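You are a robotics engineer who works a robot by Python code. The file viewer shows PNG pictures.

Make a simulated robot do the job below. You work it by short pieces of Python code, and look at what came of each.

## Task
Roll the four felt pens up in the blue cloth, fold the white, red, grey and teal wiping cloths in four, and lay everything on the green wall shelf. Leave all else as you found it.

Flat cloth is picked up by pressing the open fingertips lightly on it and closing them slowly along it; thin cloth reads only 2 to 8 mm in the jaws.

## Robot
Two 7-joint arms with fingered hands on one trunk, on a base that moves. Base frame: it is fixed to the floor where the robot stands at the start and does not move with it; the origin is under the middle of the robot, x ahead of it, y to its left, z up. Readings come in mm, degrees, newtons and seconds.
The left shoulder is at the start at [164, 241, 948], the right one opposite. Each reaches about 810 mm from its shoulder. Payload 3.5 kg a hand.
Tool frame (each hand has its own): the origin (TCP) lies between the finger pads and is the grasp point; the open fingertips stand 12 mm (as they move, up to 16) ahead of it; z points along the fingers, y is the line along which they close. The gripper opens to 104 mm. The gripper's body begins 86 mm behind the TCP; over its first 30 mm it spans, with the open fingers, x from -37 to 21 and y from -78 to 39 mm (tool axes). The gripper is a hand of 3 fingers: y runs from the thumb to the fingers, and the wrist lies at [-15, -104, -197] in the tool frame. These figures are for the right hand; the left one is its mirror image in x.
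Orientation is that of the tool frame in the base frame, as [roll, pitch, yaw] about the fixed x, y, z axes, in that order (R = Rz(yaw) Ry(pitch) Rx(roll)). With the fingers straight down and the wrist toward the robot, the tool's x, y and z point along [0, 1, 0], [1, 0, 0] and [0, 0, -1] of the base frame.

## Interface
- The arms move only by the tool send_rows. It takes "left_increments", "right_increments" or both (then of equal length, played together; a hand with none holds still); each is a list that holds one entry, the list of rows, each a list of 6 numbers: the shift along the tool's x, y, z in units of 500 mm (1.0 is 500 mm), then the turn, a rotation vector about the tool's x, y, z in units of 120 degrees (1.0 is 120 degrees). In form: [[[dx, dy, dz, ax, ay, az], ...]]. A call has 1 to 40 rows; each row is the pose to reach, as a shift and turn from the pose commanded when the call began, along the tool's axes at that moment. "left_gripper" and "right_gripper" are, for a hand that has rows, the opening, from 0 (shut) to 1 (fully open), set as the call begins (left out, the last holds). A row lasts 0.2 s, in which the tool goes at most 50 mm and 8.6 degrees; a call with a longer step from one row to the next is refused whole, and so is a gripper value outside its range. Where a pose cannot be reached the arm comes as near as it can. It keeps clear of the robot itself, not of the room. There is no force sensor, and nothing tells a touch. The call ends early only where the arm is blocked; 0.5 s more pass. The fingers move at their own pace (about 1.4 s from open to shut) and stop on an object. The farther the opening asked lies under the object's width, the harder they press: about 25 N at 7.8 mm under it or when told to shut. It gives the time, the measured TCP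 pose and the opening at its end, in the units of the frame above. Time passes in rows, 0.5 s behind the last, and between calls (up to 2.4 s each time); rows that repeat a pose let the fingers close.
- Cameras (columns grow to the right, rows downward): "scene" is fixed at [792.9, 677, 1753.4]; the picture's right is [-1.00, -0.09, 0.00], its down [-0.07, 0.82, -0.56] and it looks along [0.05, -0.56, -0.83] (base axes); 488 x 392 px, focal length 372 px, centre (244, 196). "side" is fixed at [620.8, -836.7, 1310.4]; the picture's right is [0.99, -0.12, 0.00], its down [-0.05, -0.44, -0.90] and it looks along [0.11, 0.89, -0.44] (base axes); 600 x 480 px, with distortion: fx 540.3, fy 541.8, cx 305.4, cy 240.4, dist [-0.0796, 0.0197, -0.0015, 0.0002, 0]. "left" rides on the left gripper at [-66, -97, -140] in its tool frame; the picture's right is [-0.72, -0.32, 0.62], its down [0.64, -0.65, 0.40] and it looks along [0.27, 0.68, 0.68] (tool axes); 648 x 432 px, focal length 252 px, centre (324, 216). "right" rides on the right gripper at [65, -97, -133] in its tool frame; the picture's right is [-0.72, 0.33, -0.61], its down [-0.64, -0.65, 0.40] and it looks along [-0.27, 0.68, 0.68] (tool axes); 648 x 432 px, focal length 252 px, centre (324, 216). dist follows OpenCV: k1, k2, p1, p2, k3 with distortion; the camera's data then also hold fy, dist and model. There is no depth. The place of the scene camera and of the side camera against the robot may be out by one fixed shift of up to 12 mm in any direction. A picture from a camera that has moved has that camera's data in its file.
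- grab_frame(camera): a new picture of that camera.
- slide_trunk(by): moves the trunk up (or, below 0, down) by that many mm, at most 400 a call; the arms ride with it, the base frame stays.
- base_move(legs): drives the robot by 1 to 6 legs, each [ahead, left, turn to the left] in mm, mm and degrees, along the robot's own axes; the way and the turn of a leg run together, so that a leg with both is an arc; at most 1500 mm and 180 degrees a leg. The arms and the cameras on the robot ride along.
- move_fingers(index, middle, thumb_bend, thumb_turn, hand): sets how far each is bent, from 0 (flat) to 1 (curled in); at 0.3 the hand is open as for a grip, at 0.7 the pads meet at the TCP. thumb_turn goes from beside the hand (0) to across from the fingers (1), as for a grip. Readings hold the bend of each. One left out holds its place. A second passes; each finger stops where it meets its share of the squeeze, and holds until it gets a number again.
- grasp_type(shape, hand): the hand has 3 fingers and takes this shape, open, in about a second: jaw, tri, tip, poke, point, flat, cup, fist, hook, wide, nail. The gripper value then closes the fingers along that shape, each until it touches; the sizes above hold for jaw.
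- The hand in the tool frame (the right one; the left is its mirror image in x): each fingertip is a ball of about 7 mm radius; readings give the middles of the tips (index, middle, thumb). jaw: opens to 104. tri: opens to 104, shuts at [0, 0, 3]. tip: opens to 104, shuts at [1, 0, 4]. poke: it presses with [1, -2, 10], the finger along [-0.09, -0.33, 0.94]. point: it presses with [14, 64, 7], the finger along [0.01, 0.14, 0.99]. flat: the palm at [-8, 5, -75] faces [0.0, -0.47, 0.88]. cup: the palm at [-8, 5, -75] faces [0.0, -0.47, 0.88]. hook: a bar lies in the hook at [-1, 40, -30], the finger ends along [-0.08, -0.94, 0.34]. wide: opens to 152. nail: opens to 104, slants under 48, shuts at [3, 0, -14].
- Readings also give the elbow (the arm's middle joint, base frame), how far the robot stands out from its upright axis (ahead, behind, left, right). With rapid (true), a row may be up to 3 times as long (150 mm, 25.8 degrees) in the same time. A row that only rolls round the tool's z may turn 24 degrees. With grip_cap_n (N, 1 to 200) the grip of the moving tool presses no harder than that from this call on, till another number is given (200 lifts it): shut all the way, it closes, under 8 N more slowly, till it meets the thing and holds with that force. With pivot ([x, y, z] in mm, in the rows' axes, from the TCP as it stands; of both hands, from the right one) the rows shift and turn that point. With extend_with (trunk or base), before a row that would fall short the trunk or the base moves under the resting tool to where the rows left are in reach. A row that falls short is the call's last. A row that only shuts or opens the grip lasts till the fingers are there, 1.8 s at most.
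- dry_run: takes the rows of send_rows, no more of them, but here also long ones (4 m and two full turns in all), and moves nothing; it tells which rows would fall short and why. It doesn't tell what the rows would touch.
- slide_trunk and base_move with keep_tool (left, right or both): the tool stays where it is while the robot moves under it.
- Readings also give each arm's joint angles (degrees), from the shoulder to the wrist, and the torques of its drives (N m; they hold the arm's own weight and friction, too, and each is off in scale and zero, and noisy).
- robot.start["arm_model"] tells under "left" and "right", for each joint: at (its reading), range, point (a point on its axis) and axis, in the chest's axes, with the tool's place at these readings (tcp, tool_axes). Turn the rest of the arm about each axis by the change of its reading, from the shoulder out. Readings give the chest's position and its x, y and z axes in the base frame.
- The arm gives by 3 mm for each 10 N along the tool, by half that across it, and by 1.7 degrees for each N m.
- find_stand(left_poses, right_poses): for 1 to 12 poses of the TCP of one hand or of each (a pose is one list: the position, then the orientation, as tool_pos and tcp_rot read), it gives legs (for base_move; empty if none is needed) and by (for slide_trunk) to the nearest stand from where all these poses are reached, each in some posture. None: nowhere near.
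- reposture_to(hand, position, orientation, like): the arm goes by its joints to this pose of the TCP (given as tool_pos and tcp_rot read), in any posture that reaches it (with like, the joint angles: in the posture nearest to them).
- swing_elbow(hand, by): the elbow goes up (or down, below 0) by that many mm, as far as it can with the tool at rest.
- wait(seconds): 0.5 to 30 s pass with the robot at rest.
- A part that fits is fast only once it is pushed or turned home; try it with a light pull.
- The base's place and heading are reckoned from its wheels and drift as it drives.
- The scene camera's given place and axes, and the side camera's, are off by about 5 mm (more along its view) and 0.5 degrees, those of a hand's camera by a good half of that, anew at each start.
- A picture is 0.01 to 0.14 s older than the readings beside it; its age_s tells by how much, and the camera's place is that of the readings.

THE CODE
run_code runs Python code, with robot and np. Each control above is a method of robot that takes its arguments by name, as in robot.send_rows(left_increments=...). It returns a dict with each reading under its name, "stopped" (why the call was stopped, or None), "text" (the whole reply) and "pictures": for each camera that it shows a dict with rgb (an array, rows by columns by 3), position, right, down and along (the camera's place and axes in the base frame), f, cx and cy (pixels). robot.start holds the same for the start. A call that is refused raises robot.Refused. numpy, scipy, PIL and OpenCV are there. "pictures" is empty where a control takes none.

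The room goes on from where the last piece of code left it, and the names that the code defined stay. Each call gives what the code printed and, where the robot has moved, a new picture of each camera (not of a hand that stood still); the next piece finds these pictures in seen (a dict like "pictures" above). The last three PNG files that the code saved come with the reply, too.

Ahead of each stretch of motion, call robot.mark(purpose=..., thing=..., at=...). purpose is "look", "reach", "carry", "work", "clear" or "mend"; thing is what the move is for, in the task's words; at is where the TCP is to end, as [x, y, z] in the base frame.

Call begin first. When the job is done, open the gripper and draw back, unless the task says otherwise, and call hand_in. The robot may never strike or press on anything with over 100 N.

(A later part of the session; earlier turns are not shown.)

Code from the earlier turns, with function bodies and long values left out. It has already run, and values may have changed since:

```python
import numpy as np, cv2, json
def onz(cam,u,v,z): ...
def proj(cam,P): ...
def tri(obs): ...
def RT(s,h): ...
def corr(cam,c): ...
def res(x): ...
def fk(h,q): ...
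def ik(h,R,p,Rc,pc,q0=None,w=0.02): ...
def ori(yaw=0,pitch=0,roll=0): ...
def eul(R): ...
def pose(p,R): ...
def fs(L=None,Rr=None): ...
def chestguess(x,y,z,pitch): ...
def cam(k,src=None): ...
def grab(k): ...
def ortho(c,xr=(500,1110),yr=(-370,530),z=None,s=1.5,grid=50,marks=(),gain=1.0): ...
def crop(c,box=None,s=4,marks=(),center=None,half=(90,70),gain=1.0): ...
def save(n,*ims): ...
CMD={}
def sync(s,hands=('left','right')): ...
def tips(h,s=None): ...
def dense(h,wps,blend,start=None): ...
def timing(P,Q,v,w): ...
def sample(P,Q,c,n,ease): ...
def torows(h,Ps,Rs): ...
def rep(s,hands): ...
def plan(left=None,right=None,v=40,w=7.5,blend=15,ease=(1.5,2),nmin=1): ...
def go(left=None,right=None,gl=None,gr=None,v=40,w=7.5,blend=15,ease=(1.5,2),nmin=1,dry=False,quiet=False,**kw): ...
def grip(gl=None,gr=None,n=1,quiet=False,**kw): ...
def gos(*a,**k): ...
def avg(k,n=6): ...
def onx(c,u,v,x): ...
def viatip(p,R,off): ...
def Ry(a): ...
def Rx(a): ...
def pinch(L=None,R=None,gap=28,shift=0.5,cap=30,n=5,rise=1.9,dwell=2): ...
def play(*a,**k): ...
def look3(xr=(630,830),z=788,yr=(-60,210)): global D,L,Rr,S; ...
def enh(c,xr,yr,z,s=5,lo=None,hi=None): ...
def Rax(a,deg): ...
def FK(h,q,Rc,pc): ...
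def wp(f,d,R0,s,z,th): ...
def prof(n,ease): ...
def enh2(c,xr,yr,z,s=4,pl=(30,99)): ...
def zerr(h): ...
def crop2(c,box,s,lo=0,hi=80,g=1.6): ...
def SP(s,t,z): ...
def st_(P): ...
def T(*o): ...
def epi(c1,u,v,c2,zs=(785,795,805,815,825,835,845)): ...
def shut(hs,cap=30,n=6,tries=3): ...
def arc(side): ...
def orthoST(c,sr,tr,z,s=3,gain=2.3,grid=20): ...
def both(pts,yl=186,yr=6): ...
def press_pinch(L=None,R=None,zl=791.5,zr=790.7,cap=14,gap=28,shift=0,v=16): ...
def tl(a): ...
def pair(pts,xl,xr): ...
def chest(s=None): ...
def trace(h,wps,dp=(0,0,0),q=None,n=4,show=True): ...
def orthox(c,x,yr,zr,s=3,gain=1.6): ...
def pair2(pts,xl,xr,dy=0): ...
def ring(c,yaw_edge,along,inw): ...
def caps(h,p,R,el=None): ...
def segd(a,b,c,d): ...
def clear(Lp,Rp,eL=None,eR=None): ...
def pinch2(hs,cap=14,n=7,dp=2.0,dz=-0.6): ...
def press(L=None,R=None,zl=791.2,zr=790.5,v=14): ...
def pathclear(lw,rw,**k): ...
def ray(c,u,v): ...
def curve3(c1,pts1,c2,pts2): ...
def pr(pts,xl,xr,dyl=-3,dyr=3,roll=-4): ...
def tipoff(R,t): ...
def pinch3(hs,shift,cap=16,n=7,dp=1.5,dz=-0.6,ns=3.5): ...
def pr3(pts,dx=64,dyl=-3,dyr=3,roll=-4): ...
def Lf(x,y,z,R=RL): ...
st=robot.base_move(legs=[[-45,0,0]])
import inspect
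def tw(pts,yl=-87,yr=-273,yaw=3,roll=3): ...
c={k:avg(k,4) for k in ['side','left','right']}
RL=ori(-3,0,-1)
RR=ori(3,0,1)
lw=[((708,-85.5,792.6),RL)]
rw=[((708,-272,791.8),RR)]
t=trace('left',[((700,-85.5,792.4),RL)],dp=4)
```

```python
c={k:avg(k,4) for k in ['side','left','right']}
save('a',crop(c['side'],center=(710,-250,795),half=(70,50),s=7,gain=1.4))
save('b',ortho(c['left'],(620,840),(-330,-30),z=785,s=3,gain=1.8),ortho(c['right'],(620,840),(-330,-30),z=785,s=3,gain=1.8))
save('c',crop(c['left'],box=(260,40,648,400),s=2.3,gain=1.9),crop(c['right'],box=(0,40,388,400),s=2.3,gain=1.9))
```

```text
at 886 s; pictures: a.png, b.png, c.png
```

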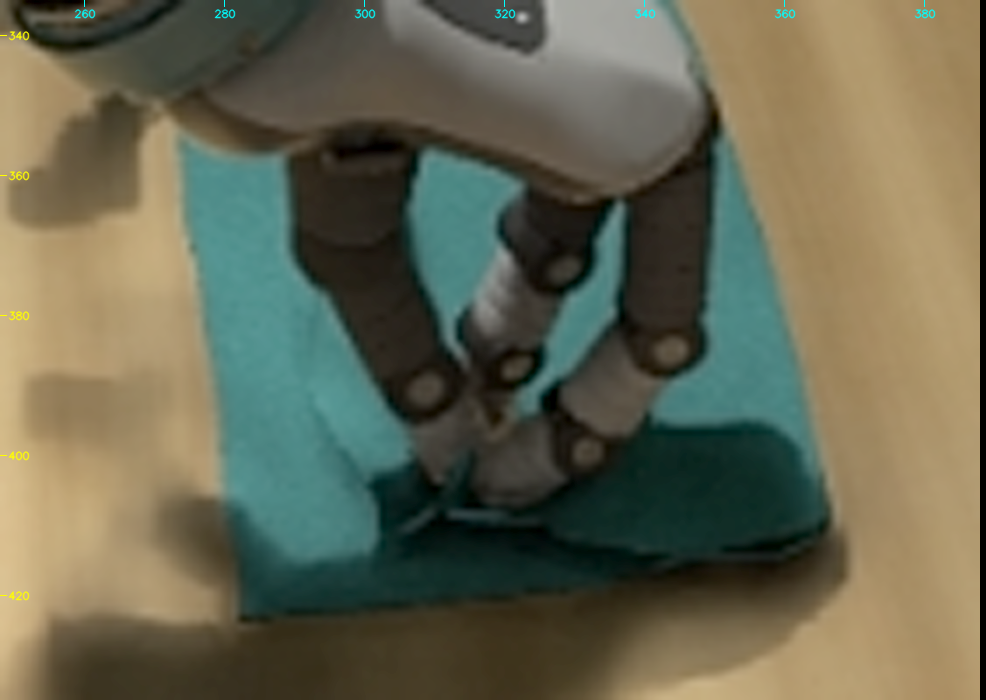

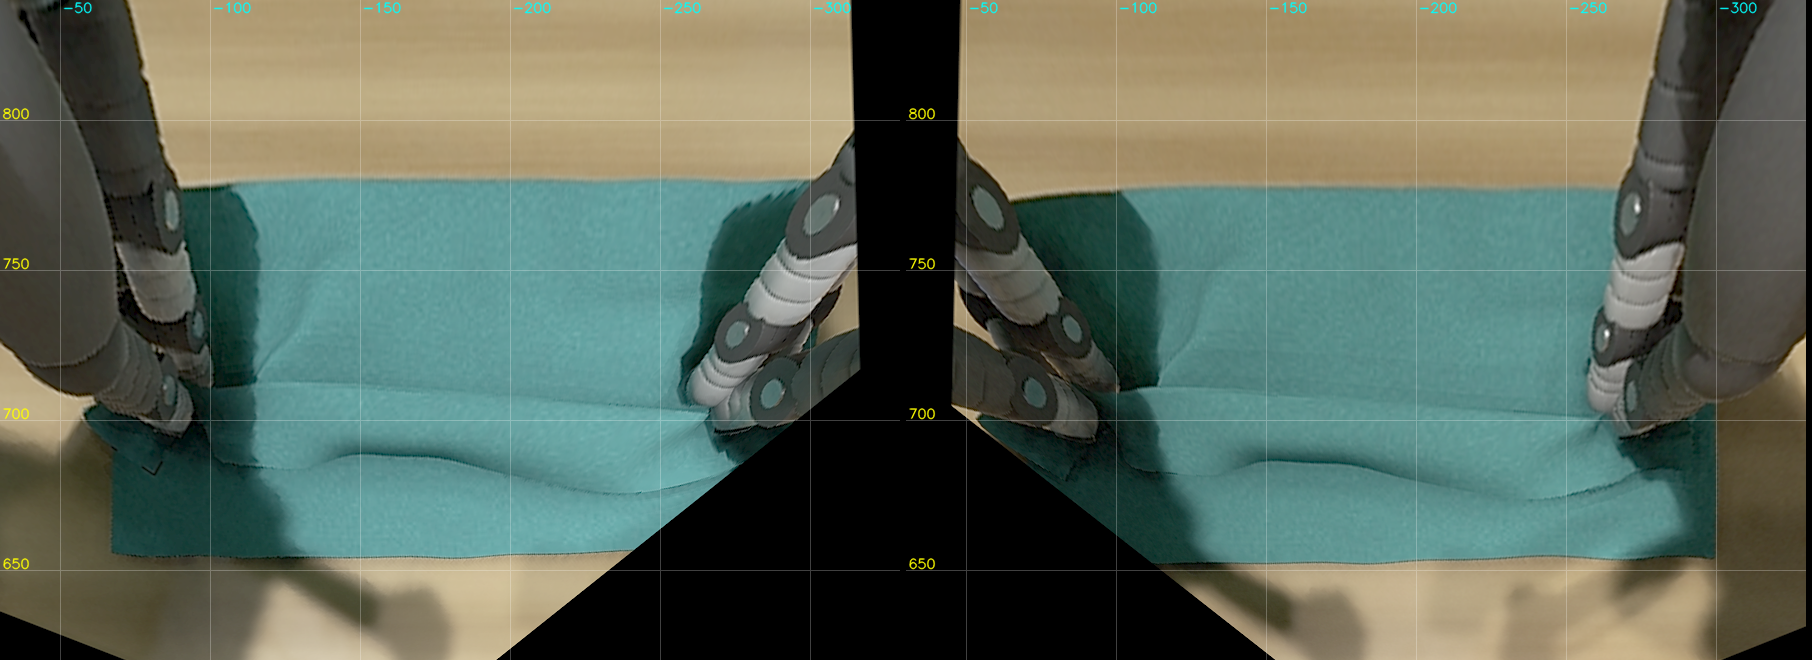

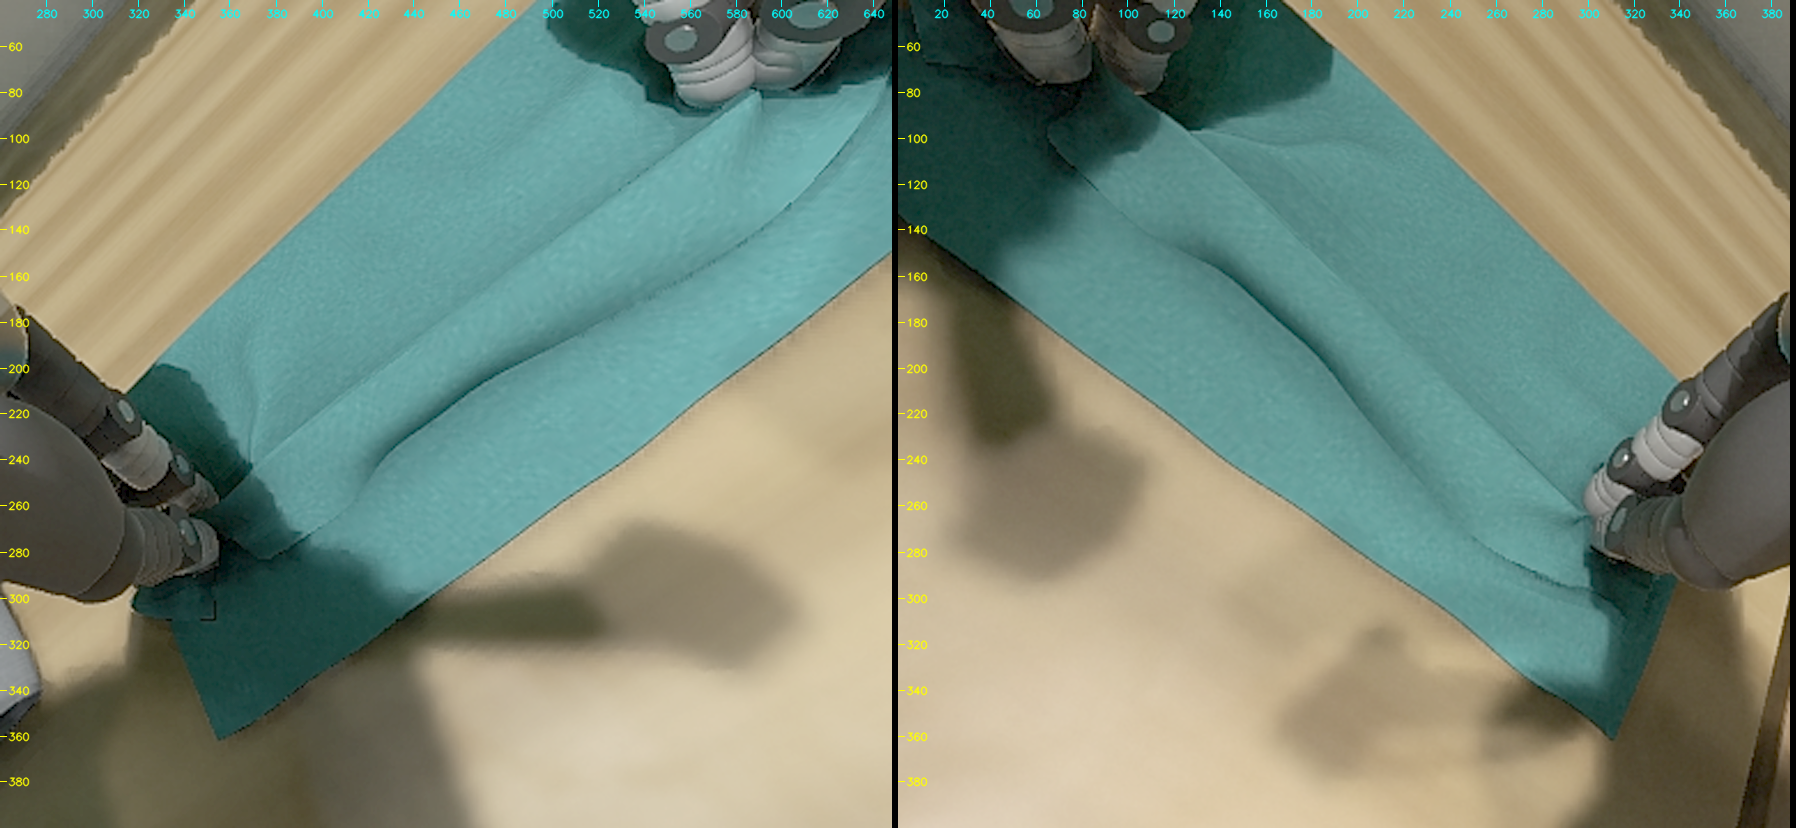

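```python
RL=ori(-3,0,-1);RR=ori(3,0,1)
lw=[((694,-85.5,793.2),RL)];rw=[((694,-272,792.4),RR)]
gos(lw,rw,gl=30,gr=30,v=5,ease=(0.01,0.01),nmin=3)
print(zerr('left'),zerr('right'),tips('left'),tips('right'))
c={k:avg(k,4) for k in ['side','left','right']}
save('a',crop(c['side'],center=(710,-250,795),half=(70,50),s=7,gain=1.4))
save('b',ortho(c['left'],(620,840),(-330,-30),z=785,s=3,gain=1.8),ortho(c['right'],(620,840),(-330,-30),z=785,s=3,gain=1.8))
save('c',crop(c['left'],box=(260,40,648,400),s=2.3,gain=1.9),crop(c['right'],box=(0,40,388,400),s=2.3,gain=1.9))
```

```text
left p [693.7 -85.7 793.9] err [-0.3 -0.2  0.7] rot err 0.3 w 37.5 q [88, 17, -105, 115, 33, -86, 105] tipz [791.9 790.8 791.2]
right p [ 694.3 -272.5  793.2] err [ 0.3 -0.5  0.8] rot err 0.1 w 33.9 q [60, 53, -76, 130, 24, -78, 75] tipz [788.7 790.4 790.2]
0.6999999999999318 0.8000000000000682 [[721.3 -93.2 791.9]
 [715.9 -76.  790.8]
 [666.2 -84.4 791.2]] [[ 716.3 -265.5  788.7]
 [ 722.1 -281.7  790.4]
 [ 670.9 -273.9  790.2]]
at 888 s; pictures: scene, right, left, side, a.png, b.png, c.png
```

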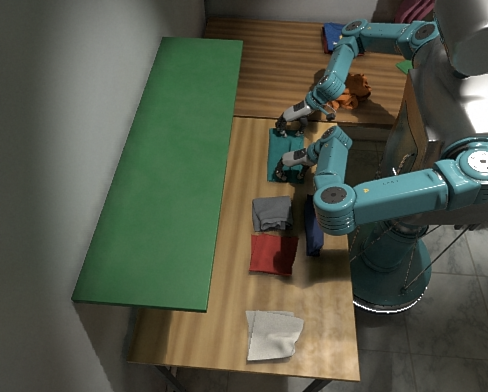

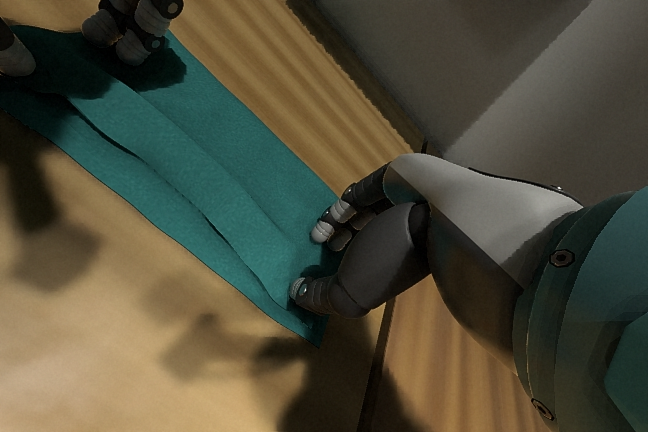

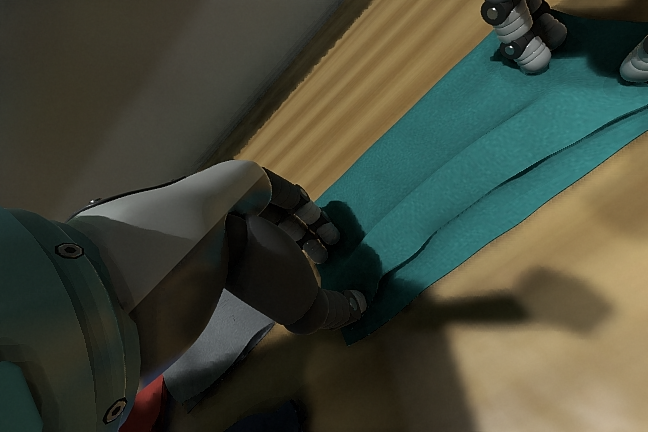

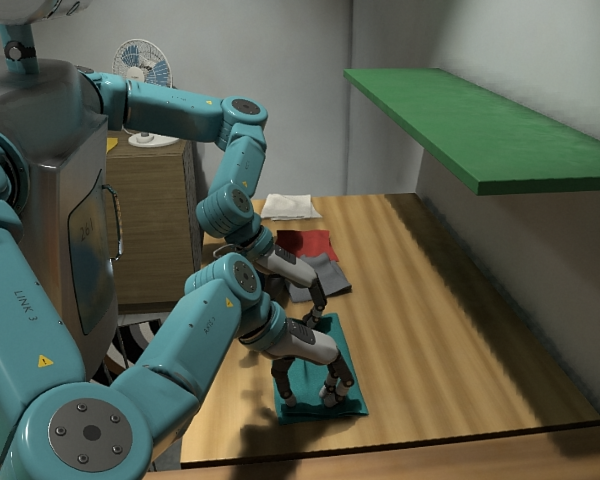

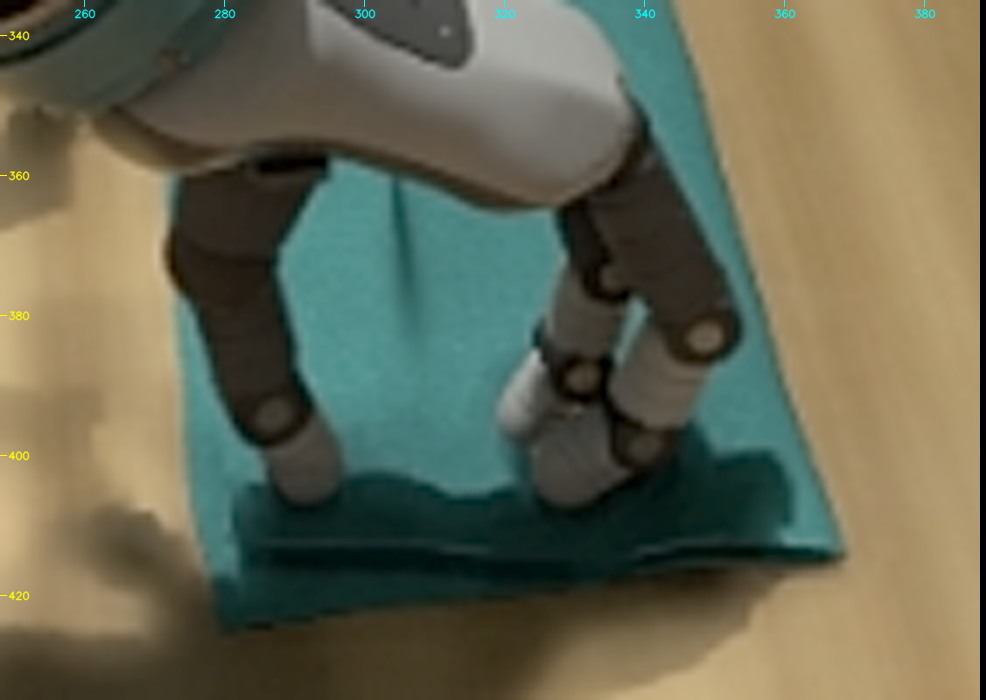

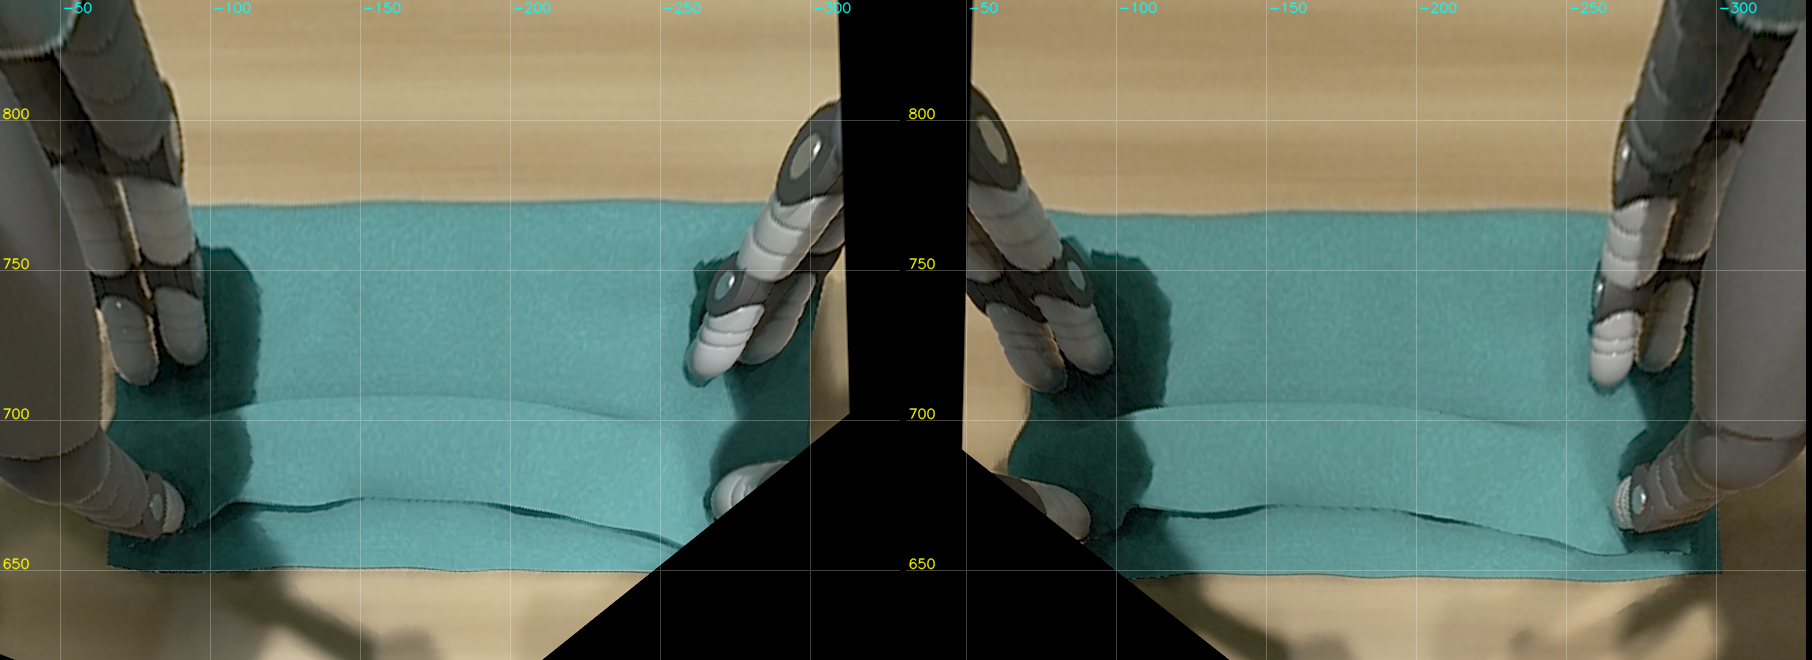

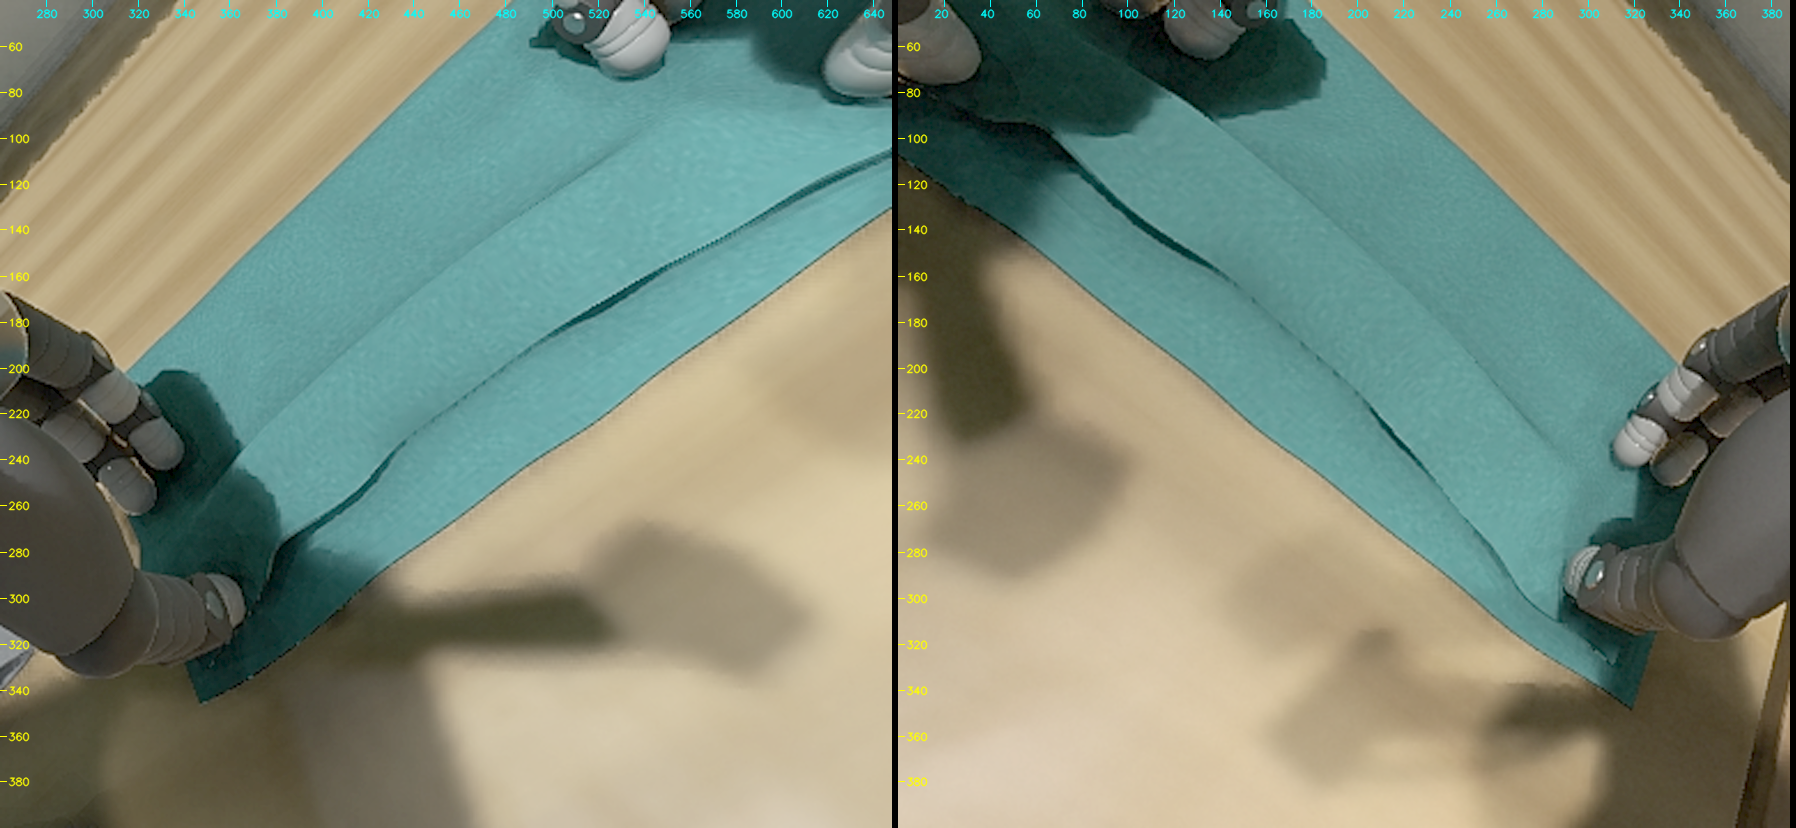

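```python
from scipy.spatial.transform import Rotation as Rot
def P6(p,R): return [float(v) for v in p]+[float(v) for v in Rot.from_matrix(R).as_euler('xyz',degrees=True)]
print(np.round(ori(-90,0,10),2)); print(np.round(ori(90,0,-10),2))
for rl in (0,10,20):
  for xc in (945,):
    L=[];Rr=[]
    for (y,z,a) in [(40,1255,0),(-75,1135,25)]:
        L.append(P6((xc+32,y,z),ori(-90,-a,rl))); Rr.append(P6((xc-32,y,z),ori(90,a,-rl-4)))
    r=robot.find_stand(left_poses=L,right_poses=Rr); print(rl,xc,r['text'][:300])
    L.append(P6((742,-182,793),ori(-90,0,0))); Rr.append(P6((679,-182,793),ori(90,0,-4)))
    r=robot.find_stand(left_poses=L,right_poses=Rr); print('   +pick',r['text'][:300])
```

```text
[[ 1.   0.   0.2]
 [ 0.  -1.   0. ]
 [ 0.2  0.  -1. ]]
[[-1.   0.   0.2]
 [ 0.   1.  -0. ]
 [-0.2  0.  -1. ]]
0 945 legs: None
by: None
   +pick legs: None
by: None
10 945 legs: None
by: None
   +pick legs: None
by: None
20 945 legs: [[150.0, 75.0, 0.0], [0.0, 0.0, -15.0]]
by: 100.0
   +pick legs: [[150.0, 75.0, 0.0], [0.0, 0.0, -15.0]]
by: 100.0
at 888 s; pictures: scene, side
```

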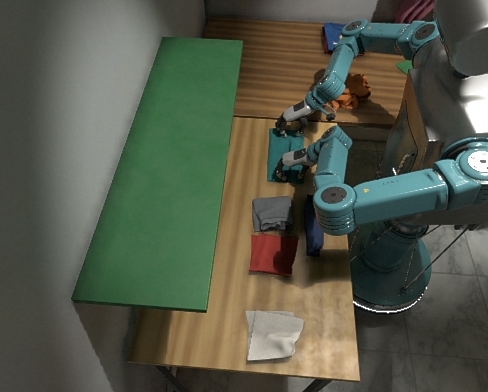

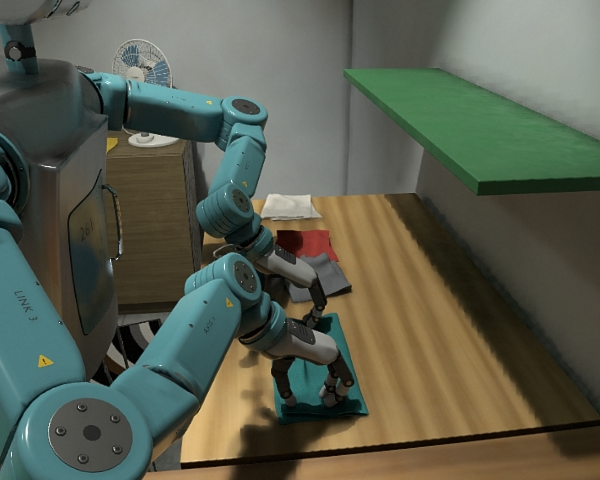

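```python
print(st['text'][:400])
names=[n for n,v in globals().items() if callable(v) and getattr(v,'__module__',None)==go.__module__]
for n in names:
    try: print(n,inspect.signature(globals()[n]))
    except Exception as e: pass
am=robot.start['arm_model']
for h in ('left','right'):
    print(h); 
    for k,v in am[h].items(): print('  ',k,v)
print(robot.start['chest position'],robot.start['chest axes'],robot.start['trunk travel left (down, up)'])
```

```text
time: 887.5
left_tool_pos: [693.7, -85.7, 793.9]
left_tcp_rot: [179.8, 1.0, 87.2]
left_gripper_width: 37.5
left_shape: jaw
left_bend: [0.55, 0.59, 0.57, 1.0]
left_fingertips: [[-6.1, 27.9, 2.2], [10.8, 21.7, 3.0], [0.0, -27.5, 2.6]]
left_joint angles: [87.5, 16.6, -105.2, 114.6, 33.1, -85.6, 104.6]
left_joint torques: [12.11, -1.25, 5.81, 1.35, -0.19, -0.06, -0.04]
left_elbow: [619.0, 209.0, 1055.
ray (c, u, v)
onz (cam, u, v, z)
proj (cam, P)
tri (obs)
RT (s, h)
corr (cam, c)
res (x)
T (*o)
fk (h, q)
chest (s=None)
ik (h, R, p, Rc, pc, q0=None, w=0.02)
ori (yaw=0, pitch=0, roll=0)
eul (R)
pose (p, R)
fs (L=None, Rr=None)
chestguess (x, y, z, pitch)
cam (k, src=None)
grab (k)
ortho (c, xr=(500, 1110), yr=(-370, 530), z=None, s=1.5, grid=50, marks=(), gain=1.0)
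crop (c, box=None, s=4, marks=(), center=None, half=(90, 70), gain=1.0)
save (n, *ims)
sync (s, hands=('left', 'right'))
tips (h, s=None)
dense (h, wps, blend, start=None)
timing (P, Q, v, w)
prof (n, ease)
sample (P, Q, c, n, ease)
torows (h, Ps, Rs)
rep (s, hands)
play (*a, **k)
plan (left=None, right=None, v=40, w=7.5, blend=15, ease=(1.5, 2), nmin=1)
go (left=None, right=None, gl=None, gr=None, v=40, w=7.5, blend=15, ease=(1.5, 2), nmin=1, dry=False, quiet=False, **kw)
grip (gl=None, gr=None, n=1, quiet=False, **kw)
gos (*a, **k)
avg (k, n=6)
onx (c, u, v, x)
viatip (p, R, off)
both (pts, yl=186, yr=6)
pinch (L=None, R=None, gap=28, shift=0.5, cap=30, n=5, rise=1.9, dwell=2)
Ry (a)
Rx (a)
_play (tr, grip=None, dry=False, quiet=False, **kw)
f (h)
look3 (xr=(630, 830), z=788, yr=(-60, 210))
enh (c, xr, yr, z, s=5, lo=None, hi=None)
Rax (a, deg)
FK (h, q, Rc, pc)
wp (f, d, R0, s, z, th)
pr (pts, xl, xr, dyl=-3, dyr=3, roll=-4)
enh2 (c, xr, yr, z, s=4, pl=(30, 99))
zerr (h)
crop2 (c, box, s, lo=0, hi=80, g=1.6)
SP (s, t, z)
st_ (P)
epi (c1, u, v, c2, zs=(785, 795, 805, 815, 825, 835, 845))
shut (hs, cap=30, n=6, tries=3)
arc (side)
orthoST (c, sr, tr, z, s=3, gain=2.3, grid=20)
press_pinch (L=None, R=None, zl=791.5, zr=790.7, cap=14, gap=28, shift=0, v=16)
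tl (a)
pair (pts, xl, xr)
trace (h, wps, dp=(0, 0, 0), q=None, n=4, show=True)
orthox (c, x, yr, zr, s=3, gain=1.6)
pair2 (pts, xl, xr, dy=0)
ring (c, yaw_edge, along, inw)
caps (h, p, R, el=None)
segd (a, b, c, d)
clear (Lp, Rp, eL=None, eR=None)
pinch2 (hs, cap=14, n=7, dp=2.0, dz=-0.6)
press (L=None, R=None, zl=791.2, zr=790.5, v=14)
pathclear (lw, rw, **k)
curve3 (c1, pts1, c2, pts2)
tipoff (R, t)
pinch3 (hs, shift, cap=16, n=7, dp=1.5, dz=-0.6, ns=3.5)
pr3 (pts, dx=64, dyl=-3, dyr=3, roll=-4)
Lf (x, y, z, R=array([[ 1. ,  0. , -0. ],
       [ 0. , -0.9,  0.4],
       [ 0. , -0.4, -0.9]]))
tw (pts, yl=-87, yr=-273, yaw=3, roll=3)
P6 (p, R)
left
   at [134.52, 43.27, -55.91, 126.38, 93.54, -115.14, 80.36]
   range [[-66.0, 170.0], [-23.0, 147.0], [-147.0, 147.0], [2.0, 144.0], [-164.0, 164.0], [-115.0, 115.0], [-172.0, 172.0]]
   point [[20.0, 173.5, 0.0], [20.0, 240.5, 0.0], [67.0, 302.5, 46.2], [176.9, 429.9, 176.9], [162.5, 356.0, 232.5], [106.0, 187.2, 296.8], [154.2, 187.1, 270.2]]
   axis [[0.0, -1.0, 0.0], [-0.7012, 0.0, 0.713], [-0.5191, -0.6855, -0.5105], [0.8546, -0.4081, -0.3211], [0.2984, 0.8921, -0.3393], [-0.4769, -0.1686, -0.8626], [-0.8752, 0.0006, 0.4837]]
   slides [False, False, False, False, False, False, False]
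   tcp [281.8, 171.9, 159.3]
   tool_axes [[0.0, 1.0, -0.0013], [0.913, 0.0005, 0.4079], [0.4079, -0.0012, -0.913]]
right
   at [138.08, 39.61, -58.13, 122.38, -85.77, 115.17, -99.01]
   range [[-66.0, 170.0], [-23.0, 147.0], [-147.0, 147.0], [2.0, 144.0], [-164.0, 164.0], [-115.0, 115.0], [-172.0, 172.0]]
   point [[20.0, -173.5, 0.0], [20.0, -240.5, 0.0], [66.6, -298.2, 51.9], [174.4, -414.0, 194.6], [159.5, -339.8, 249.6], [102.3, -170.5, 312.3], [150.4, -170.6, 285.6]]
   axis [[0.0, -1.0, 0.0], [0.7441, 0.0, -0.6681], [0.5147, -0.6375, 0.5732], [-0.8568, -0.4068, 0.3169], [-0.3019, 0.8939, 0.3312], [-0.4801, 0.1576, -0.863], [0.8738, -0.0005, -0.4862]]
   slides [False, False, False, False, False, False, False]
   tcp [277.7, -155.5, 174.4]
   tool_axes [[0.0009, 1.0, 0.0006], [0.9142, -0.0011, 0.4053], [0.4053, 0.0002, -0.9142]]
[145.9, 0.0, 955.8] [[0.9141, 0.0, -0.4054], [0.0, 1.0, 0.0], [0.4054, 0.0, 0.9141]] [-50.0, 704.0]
at 888 s; pictures: none, as the robot has not moved
```

```python
Rc,pc=chest(); print(np.round(Rc,3),pc)
print(chestguess(241,-90,1135,11))
o=FK('left',np.array(st['left_joint angles']),Rc,pc); print(type(o),len(o)); 
for x in o: print(np.round(x,2))
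o=ik('left',CMD['left'][0],CMD['left'][1],Rc,pc,q0=np.array(st['left_joint angles'])); print(o)
for x in (980,1020,1060,1090,1105):
    r=robot.find_stand(left_poses=[P6((x,150,1250),ori(0,0,0))]); print(x,r['text'].replace('\n',' '))
c={k:avg(k,4) for k in ['scene','side']}
save('a',crop(c['scene'],box=(330,100,488,340),s=4,gain=1.6))
save('b',crop(c['side'],box=(0,0,260,480),s=2.2,gain=1.6))
```

```text
[[ 1.   0.   0.2]
 [-0.   1.  -0. ]
 [-0.2 -0.   1. ]] [ 311.4  -90.7 1135.4]
(array([[ 1. ,  0. ,  0.2],
       [ 0. ,  1. ,  0. ],
       [-0.2,  0. ,  1. ]]), array([ 241.,  -90., 1135.]))
<class 'tuple'> 2
[[ 0.1  1.   0. ]
 [ 1.  -0.1 -0. ]
 [-0.   0.  -1. ]]
[693.  -85.8 793.7]
(array([ 79.5,  18.3, -97.2, 114.4,  28.8, -89.5,  97.2]), np.float64(0.01460154456884795), array([[ 331.6,   82.7, 1131.6],
       [ 331.8,  149.7, 1131.6],
       [ 411.8,  177.8, 1100.1],
       [ 605.6,  216.3, 1020.2],
       [ 618.5,  125.3, 1002.6],
       [ 590.8,  -61.5,  990.2],
       [ 623.8,  -64.1,  946.2]]), np.float64(25.54624158943824))
980 legs: [[150.0, 0.0, 0.0]] by: 200.0
1020 legs: [[150.0, 0.0, 0.0], [0.0, 0.0, -15.0]] by: 100.0
1060 legs: [[150.0, 0.0, 0.0], [0.0, 0.0, -30.0]] by: 100.0
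1090 legs: [[150.0, 0.0, 0.0], [0.0, 0.0, -30.0]] by: 200.0
1105 legs: [[150.0, 75.0, 0.0], [0.0, 0.0, -30.0]] by: 200.0
at 888 s; pictures: scene, side, a.png, b.png
```

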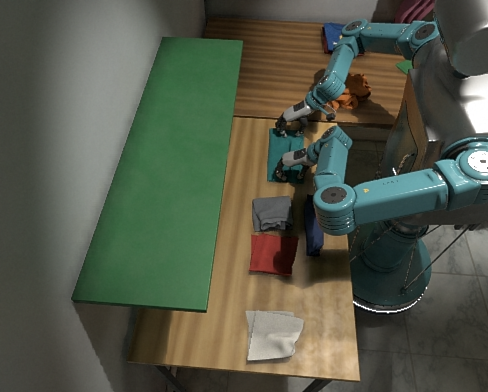

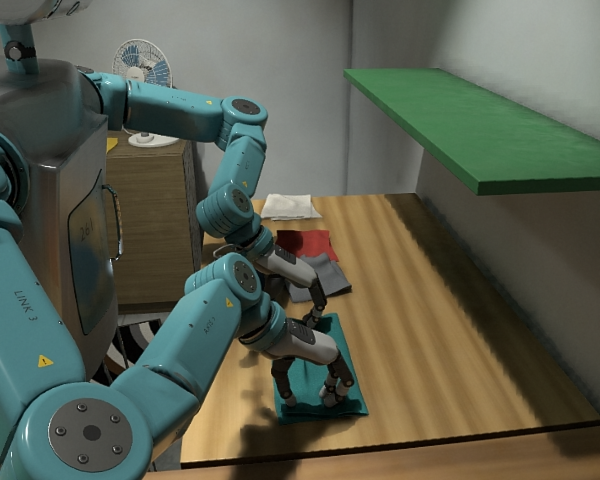

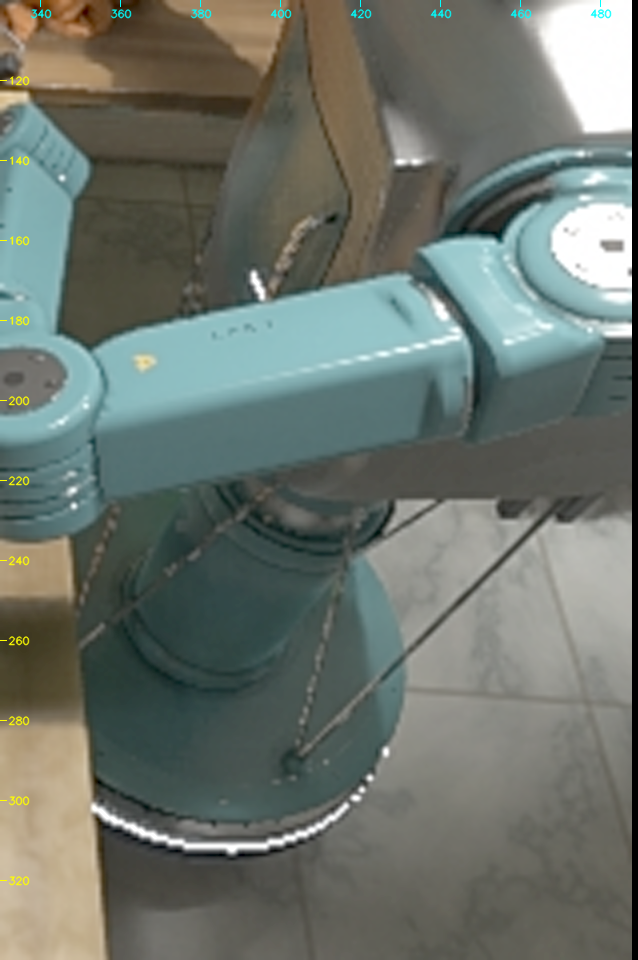

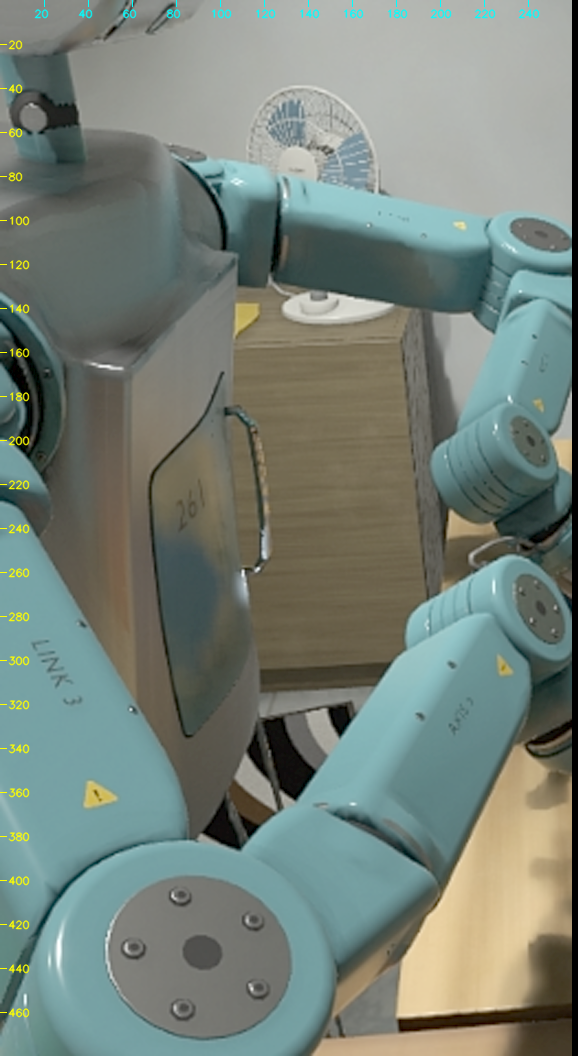

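```python
def chestm(bx,by,byaw,t):
    pit=max(0,23.9*(1-t/332.)); 
    Rz_=Rot.from_euler('z',byaw,degrees=True).as_matrix()
    Rc=Rz_@Rot.from_euler('y',pit,degrees=True).as_matrix()
    pc=np.array([bx,by,955.8+t])+Rz_@np.array([361*np.sin(np.radians(pit))+1,0,0])
    return Rc,pc
print(chestm(241,-90,0,179.3))
def oriw(yaw,a,rl):
    # in-line hand: tilt a about base x (a>0 fingers to +y), lean rl about base y (wrist toward the robot)
    return Rot.from_euler('y',-rl,degrees=True).as_matrix()@Rot.from_euler('x',a,degrees=True).as_matrix()@ori(yaw,0,0)
print(np.round(oriw(-90,25,0)-ori(-90,-25,0),3).max(), np.round(oriw(90,0,10)-ori(90,0,-10),3).max(), np.round(oriw(-90,0,10)-ori(-90,0,10),3).max())
qL0=np.array([90,20,-80,70,30,-80,20.]); qR0=np.array([90,20,80,70,-30,80,-20.])
print(st['left_joint angles'],st['right_joint angles'])
def ikpath(h,poses,Rc,pc,q):
    out=[]
    for p,R in poses:
        q,e,pts,m=ik(h,R,np.array(p,float),Rc,pc,q0=q); out.append((np.round(q),round(float(e),1),round(float(m)),np.round(pts[3])))
    return out
def lay_poses(xc,ys,rl,dx=72,am=25,s=1):
    pts=[(xc-130,ys+s*110,1252,0),(xc,ys+s*110,1250,s*10),(xc,ys+s*60,1180,s*20),(xc,ys,1135,s*am)]
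    return [((x+dx/2,y,z),oriw(-90,a,rl)) for x,y,z,a in pts],[((x-dx/2,y,z),oriw(90,a,rl+2)) for x,y,z,a in pts]
pickL=[((746,-182,793),oriw(-90,0,0)),((746,-150,920),oriw(-90,0,5)),((760,-80,1100),oriw(-90,0,15))]
pickR=[((674,-182,793),oriw(90,0,4)),((674,-150,920),oriw(90,0,7)),((688,-80,1100),oriw(90,0,17))]
for stand in [(340,-90,0,280),(360,-90,0,280),(345,-90,-12,280),(360,-90,0,230)]:
  for rl in (15,25):
    Rc,pc=chestm(*stand); L,Rr=lay_poses(945,-70,rl)
    a=ikpath('left',pickL+L,Rc,pc,np.array(st['left_joint angles'])); b=ikpath('right',pickR+Rr,Rc,pc,np.array(st['right_joint angles']))
    print(stand,rl,'L',[(x[1],x[2]) for x in a],'R',[(x[1],x[2]) for x in b])
for x in a+b: print(x)
```

```text
(array([[ 1. ,  0. ,  0.2],
       [ 0. ,  1. ,  0. ],
       [-0.2,  0. ,  1. ]]), array([ 310.8,  -90. , 1135.1]))
0.0 0.0 0.0
[87.5, 16.6, -105.2, 114.6, 33.1, -85.6, 104.6] [60.0, 53.2, -75.9, 129.9, 24.1, -77.7, 74.7]
(340, -90, 0, 280) 15 L [(0.0, 29), (0.0, 41), (0.0, 30), (0.0, 33), (12.2, 10), (5.9, 10), (13.8, 8)] R [(0.0, 34), (0.0, 18), (0.0, 15), (0.0, 26), (0.1, 13), (0.0, 31), (0.0, 40)]
(340, -90, 0, 280) 25 L [(0.0, 29), (0.0, 41), (0.0, 30), (0.0, 39), (0.0, 32), (0.0, 32), (0.0, 19)] R [(0.0, 34), (0.0, 18), (0.0, 15), (0.0, 28), (0.0, 21), (0.0, 35), (0.0, 43)]
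(360, -90, 0, 280) 15 L [(0.0, 31), (0.0, 42), (0.0, 26), (0.0, 33), (0.4, 15), (0.0, 25), (1.7, 8)] R [(0.0, 31), (0.0, 13), (0.0, 12), (0.0, 27), (0.0, 19), (0.0, 34), (0.0, 43)]
(360, -90, 0, 280) 25 L [(0.0, 31), (0.0, 42), (0.0, 26), (0.0, 40), (0.0, 33), (0.0, 36), (0.0, 25)] R [(0.0, 31), (0.0, 13), (0.0, 12), (0.0, 29), (0.0, 24), (0.0, 38), (0.0, 45)]
(345, -90, -12, 280) 15 L [(0.0, 45), (0.0, 32), (0.0, 17), (0.0, 32), (0.0, 25), (0.0, 30), (0.0, 32)] R [(0.0, 44), (0.0, 28), (0.0, 25), (0.0, 11), (22.7, 0), (0.1, 9), (0.0, 21)]
(345, -90, -12, 280) 25 L [(0.0, 45), (0.0, 32), (0.0, 17), (0.0, 38), (0.0, 33), (0.0, 36), (0.0, 37)] R [(0.0, 44), (0.0, 28), (0.0, 25), (0.0, 14), (4.6, 0), (0.0, 17), (0.0, 26)]
(360, -90, 0, 230) 15 L [(0.0, 35), (0.0, 33), (0.0, 24), (0.0, 29), (1.2, 12), (0.0, 25), (0.1, 14)] R [(0.0, 19), (0.0, 5), (0.0, 11), (0.0, 25), (0.0, 18), (0.0, 35), (0.0, 45)]
(360, -90, 0, 230) 25 L [(0.0, 35), (0.0, 33), (0.0, 24), (0.0, 34), (0.0, 29), (0.0, 34), (0.0, 26)] R [(0.0, 19), (0.0, 5), (0.0, 11), (0.0, 27), (0.0, 24), (0.0, 38), (0.0, 47)]
(array([ 59.,  12., -79.,  91.,  63., -56., -18.]), 0.0, 35, array([ 666.,  185., 1000.]))
(array([ 77.,  20., -81., 111.,  70., -61.,  -4.]), 0.0, 33, array([ 703.,  229., 1086.]))
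(array([103.,  33., -74., 120.,  92., -67.,  -5.]), 0.0, 24, array([ 692.,  292., 1219.]))
(array([116.,  42., -66.,  95., 109., -81., -36.]), 0.0, 34, array([ 653.,  331., 1273.]))
(array([120.,  19., -74.,  51., 101., -86., -58.]), 0.0, 29, array([ 696.,  223., 1303.]))
(array([116.,  14., -81.,  60.,  93., -81., -46.]), 0.0, 34, array([ 709.,  196., 1284.]))
(array([113.,   3., -84.,  55.,  87., -80., -40.]), 0.0, 26, array([ 717.,  139., 1269.]))
(array([ 40.,  48., -67., 125.,  59., -56., -26.]), 0.0, 19, array([ 554., -538., 1003.]))
(array([ 69.,  46., -76., 139.,  66., -62.,  -3.]), 0.0, 5, array([ 631., -530., 1081.]))
(array([109.,  30., -75., 133.,  86., -66.,  14.]), 0.0, 11, array([ 696., -456., 1246.]))
(array([125.,   4., -72.,  88.,  94., -71.,  -6.]), 0.0, 27, array([ 691., -325., 1332.]))
(array([115.,   1., -68.,  61.,  97., -65., -37.]), 0.0, 24, array([ 712., -307., 1283.]))
(array([ 96.,  15., -61.,  82.,  93., -58., -40.]), 0.0, 38, array([ 725., -386., 1190.]))
(array([ 82.,  24., -51.,  91.,  95., -59., -50.]), 0.0, 47, array([ 705., -435., 1124.]))
at 888 s; pictures: none, as the robot has not moved
```

```python
robot.mark(purpose="clear",thing="teal wiping cloth",at=[694,-180,893])
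st=robot.slide_trunk(by=100); sync(st)
print(st['stopped'],st['chest position'],st['chest axes'][0],st['left_tool_pos'],st['right_tool_pos'],st['left_tcp_rot'])
lw=[((735,-120,885),ori(-50,0,0)),((746,-182,860),ori(-90,0,0))]
rw=[((680,-240,885),ori(50,0,-2)),((674,-182,860),ori(90,0,-4))]
print(pathclear(lw,rw,v=30))
r=go(lw,rw,dry=True,v=30)
```

```text
None [281.3, -90.7, 1235.1] [0.9944, -0.003, -0.1056] [694.1, -85.4, 892.2] [694.4, -271.9, 891.6] [-179.7, 1.0, 87.1]
(7, 'back', 'back', 9)
dry 14 ok
at 889 s; pictures: scene, right, left, side
```

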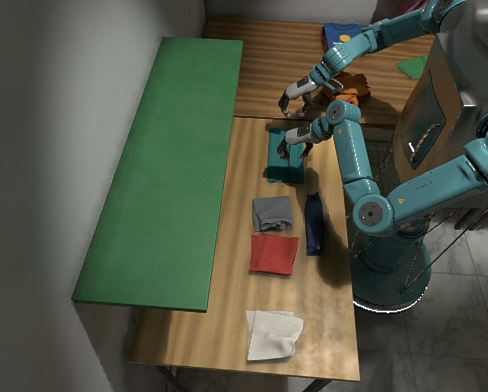

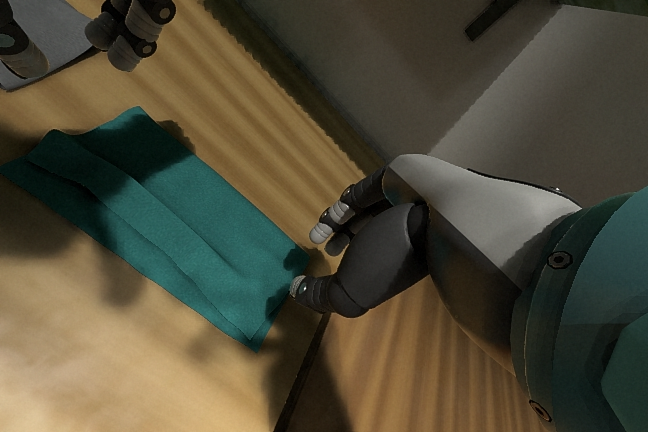

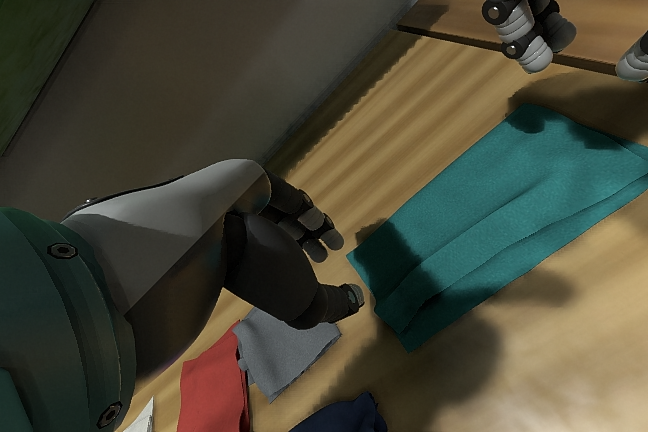

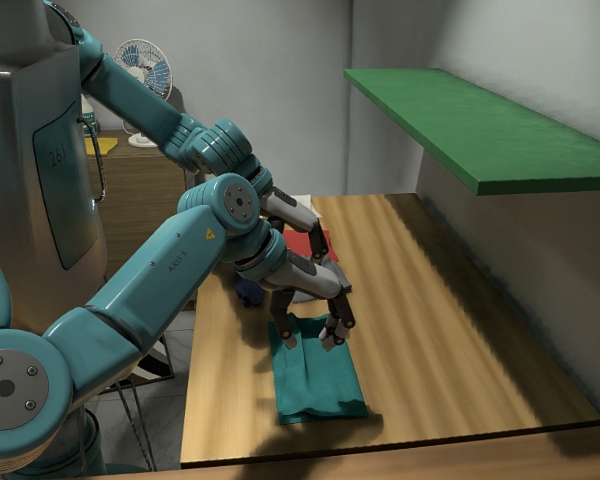

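```python
c={k:avg(k,5) for k in ['scene','side','left','right']}
save('a',ortho(c['left'],(620,800),(-330,-30),z=784,s=3,gain=1.8,grid=25),ortho(c['right'],(620,800),(-330,-30),z=784,s=3,gain=1.8,grid=25))
save('b',crop(c['side'],center=(710,-180,785),half=(70,65),s=7,gain=1.4),crop(c['scene'],center=(710,-180,785),half=(30,40),s=11,gain=1.4))
save('c',crop(c['left'],box=(330,90,648,370),s=2.8,gain=2),crop(c['right'],box=(0,90,330,370),s=2.8,gain=2))
```

```text
at 889 s; pictures: a.png, b.png, c.png
```

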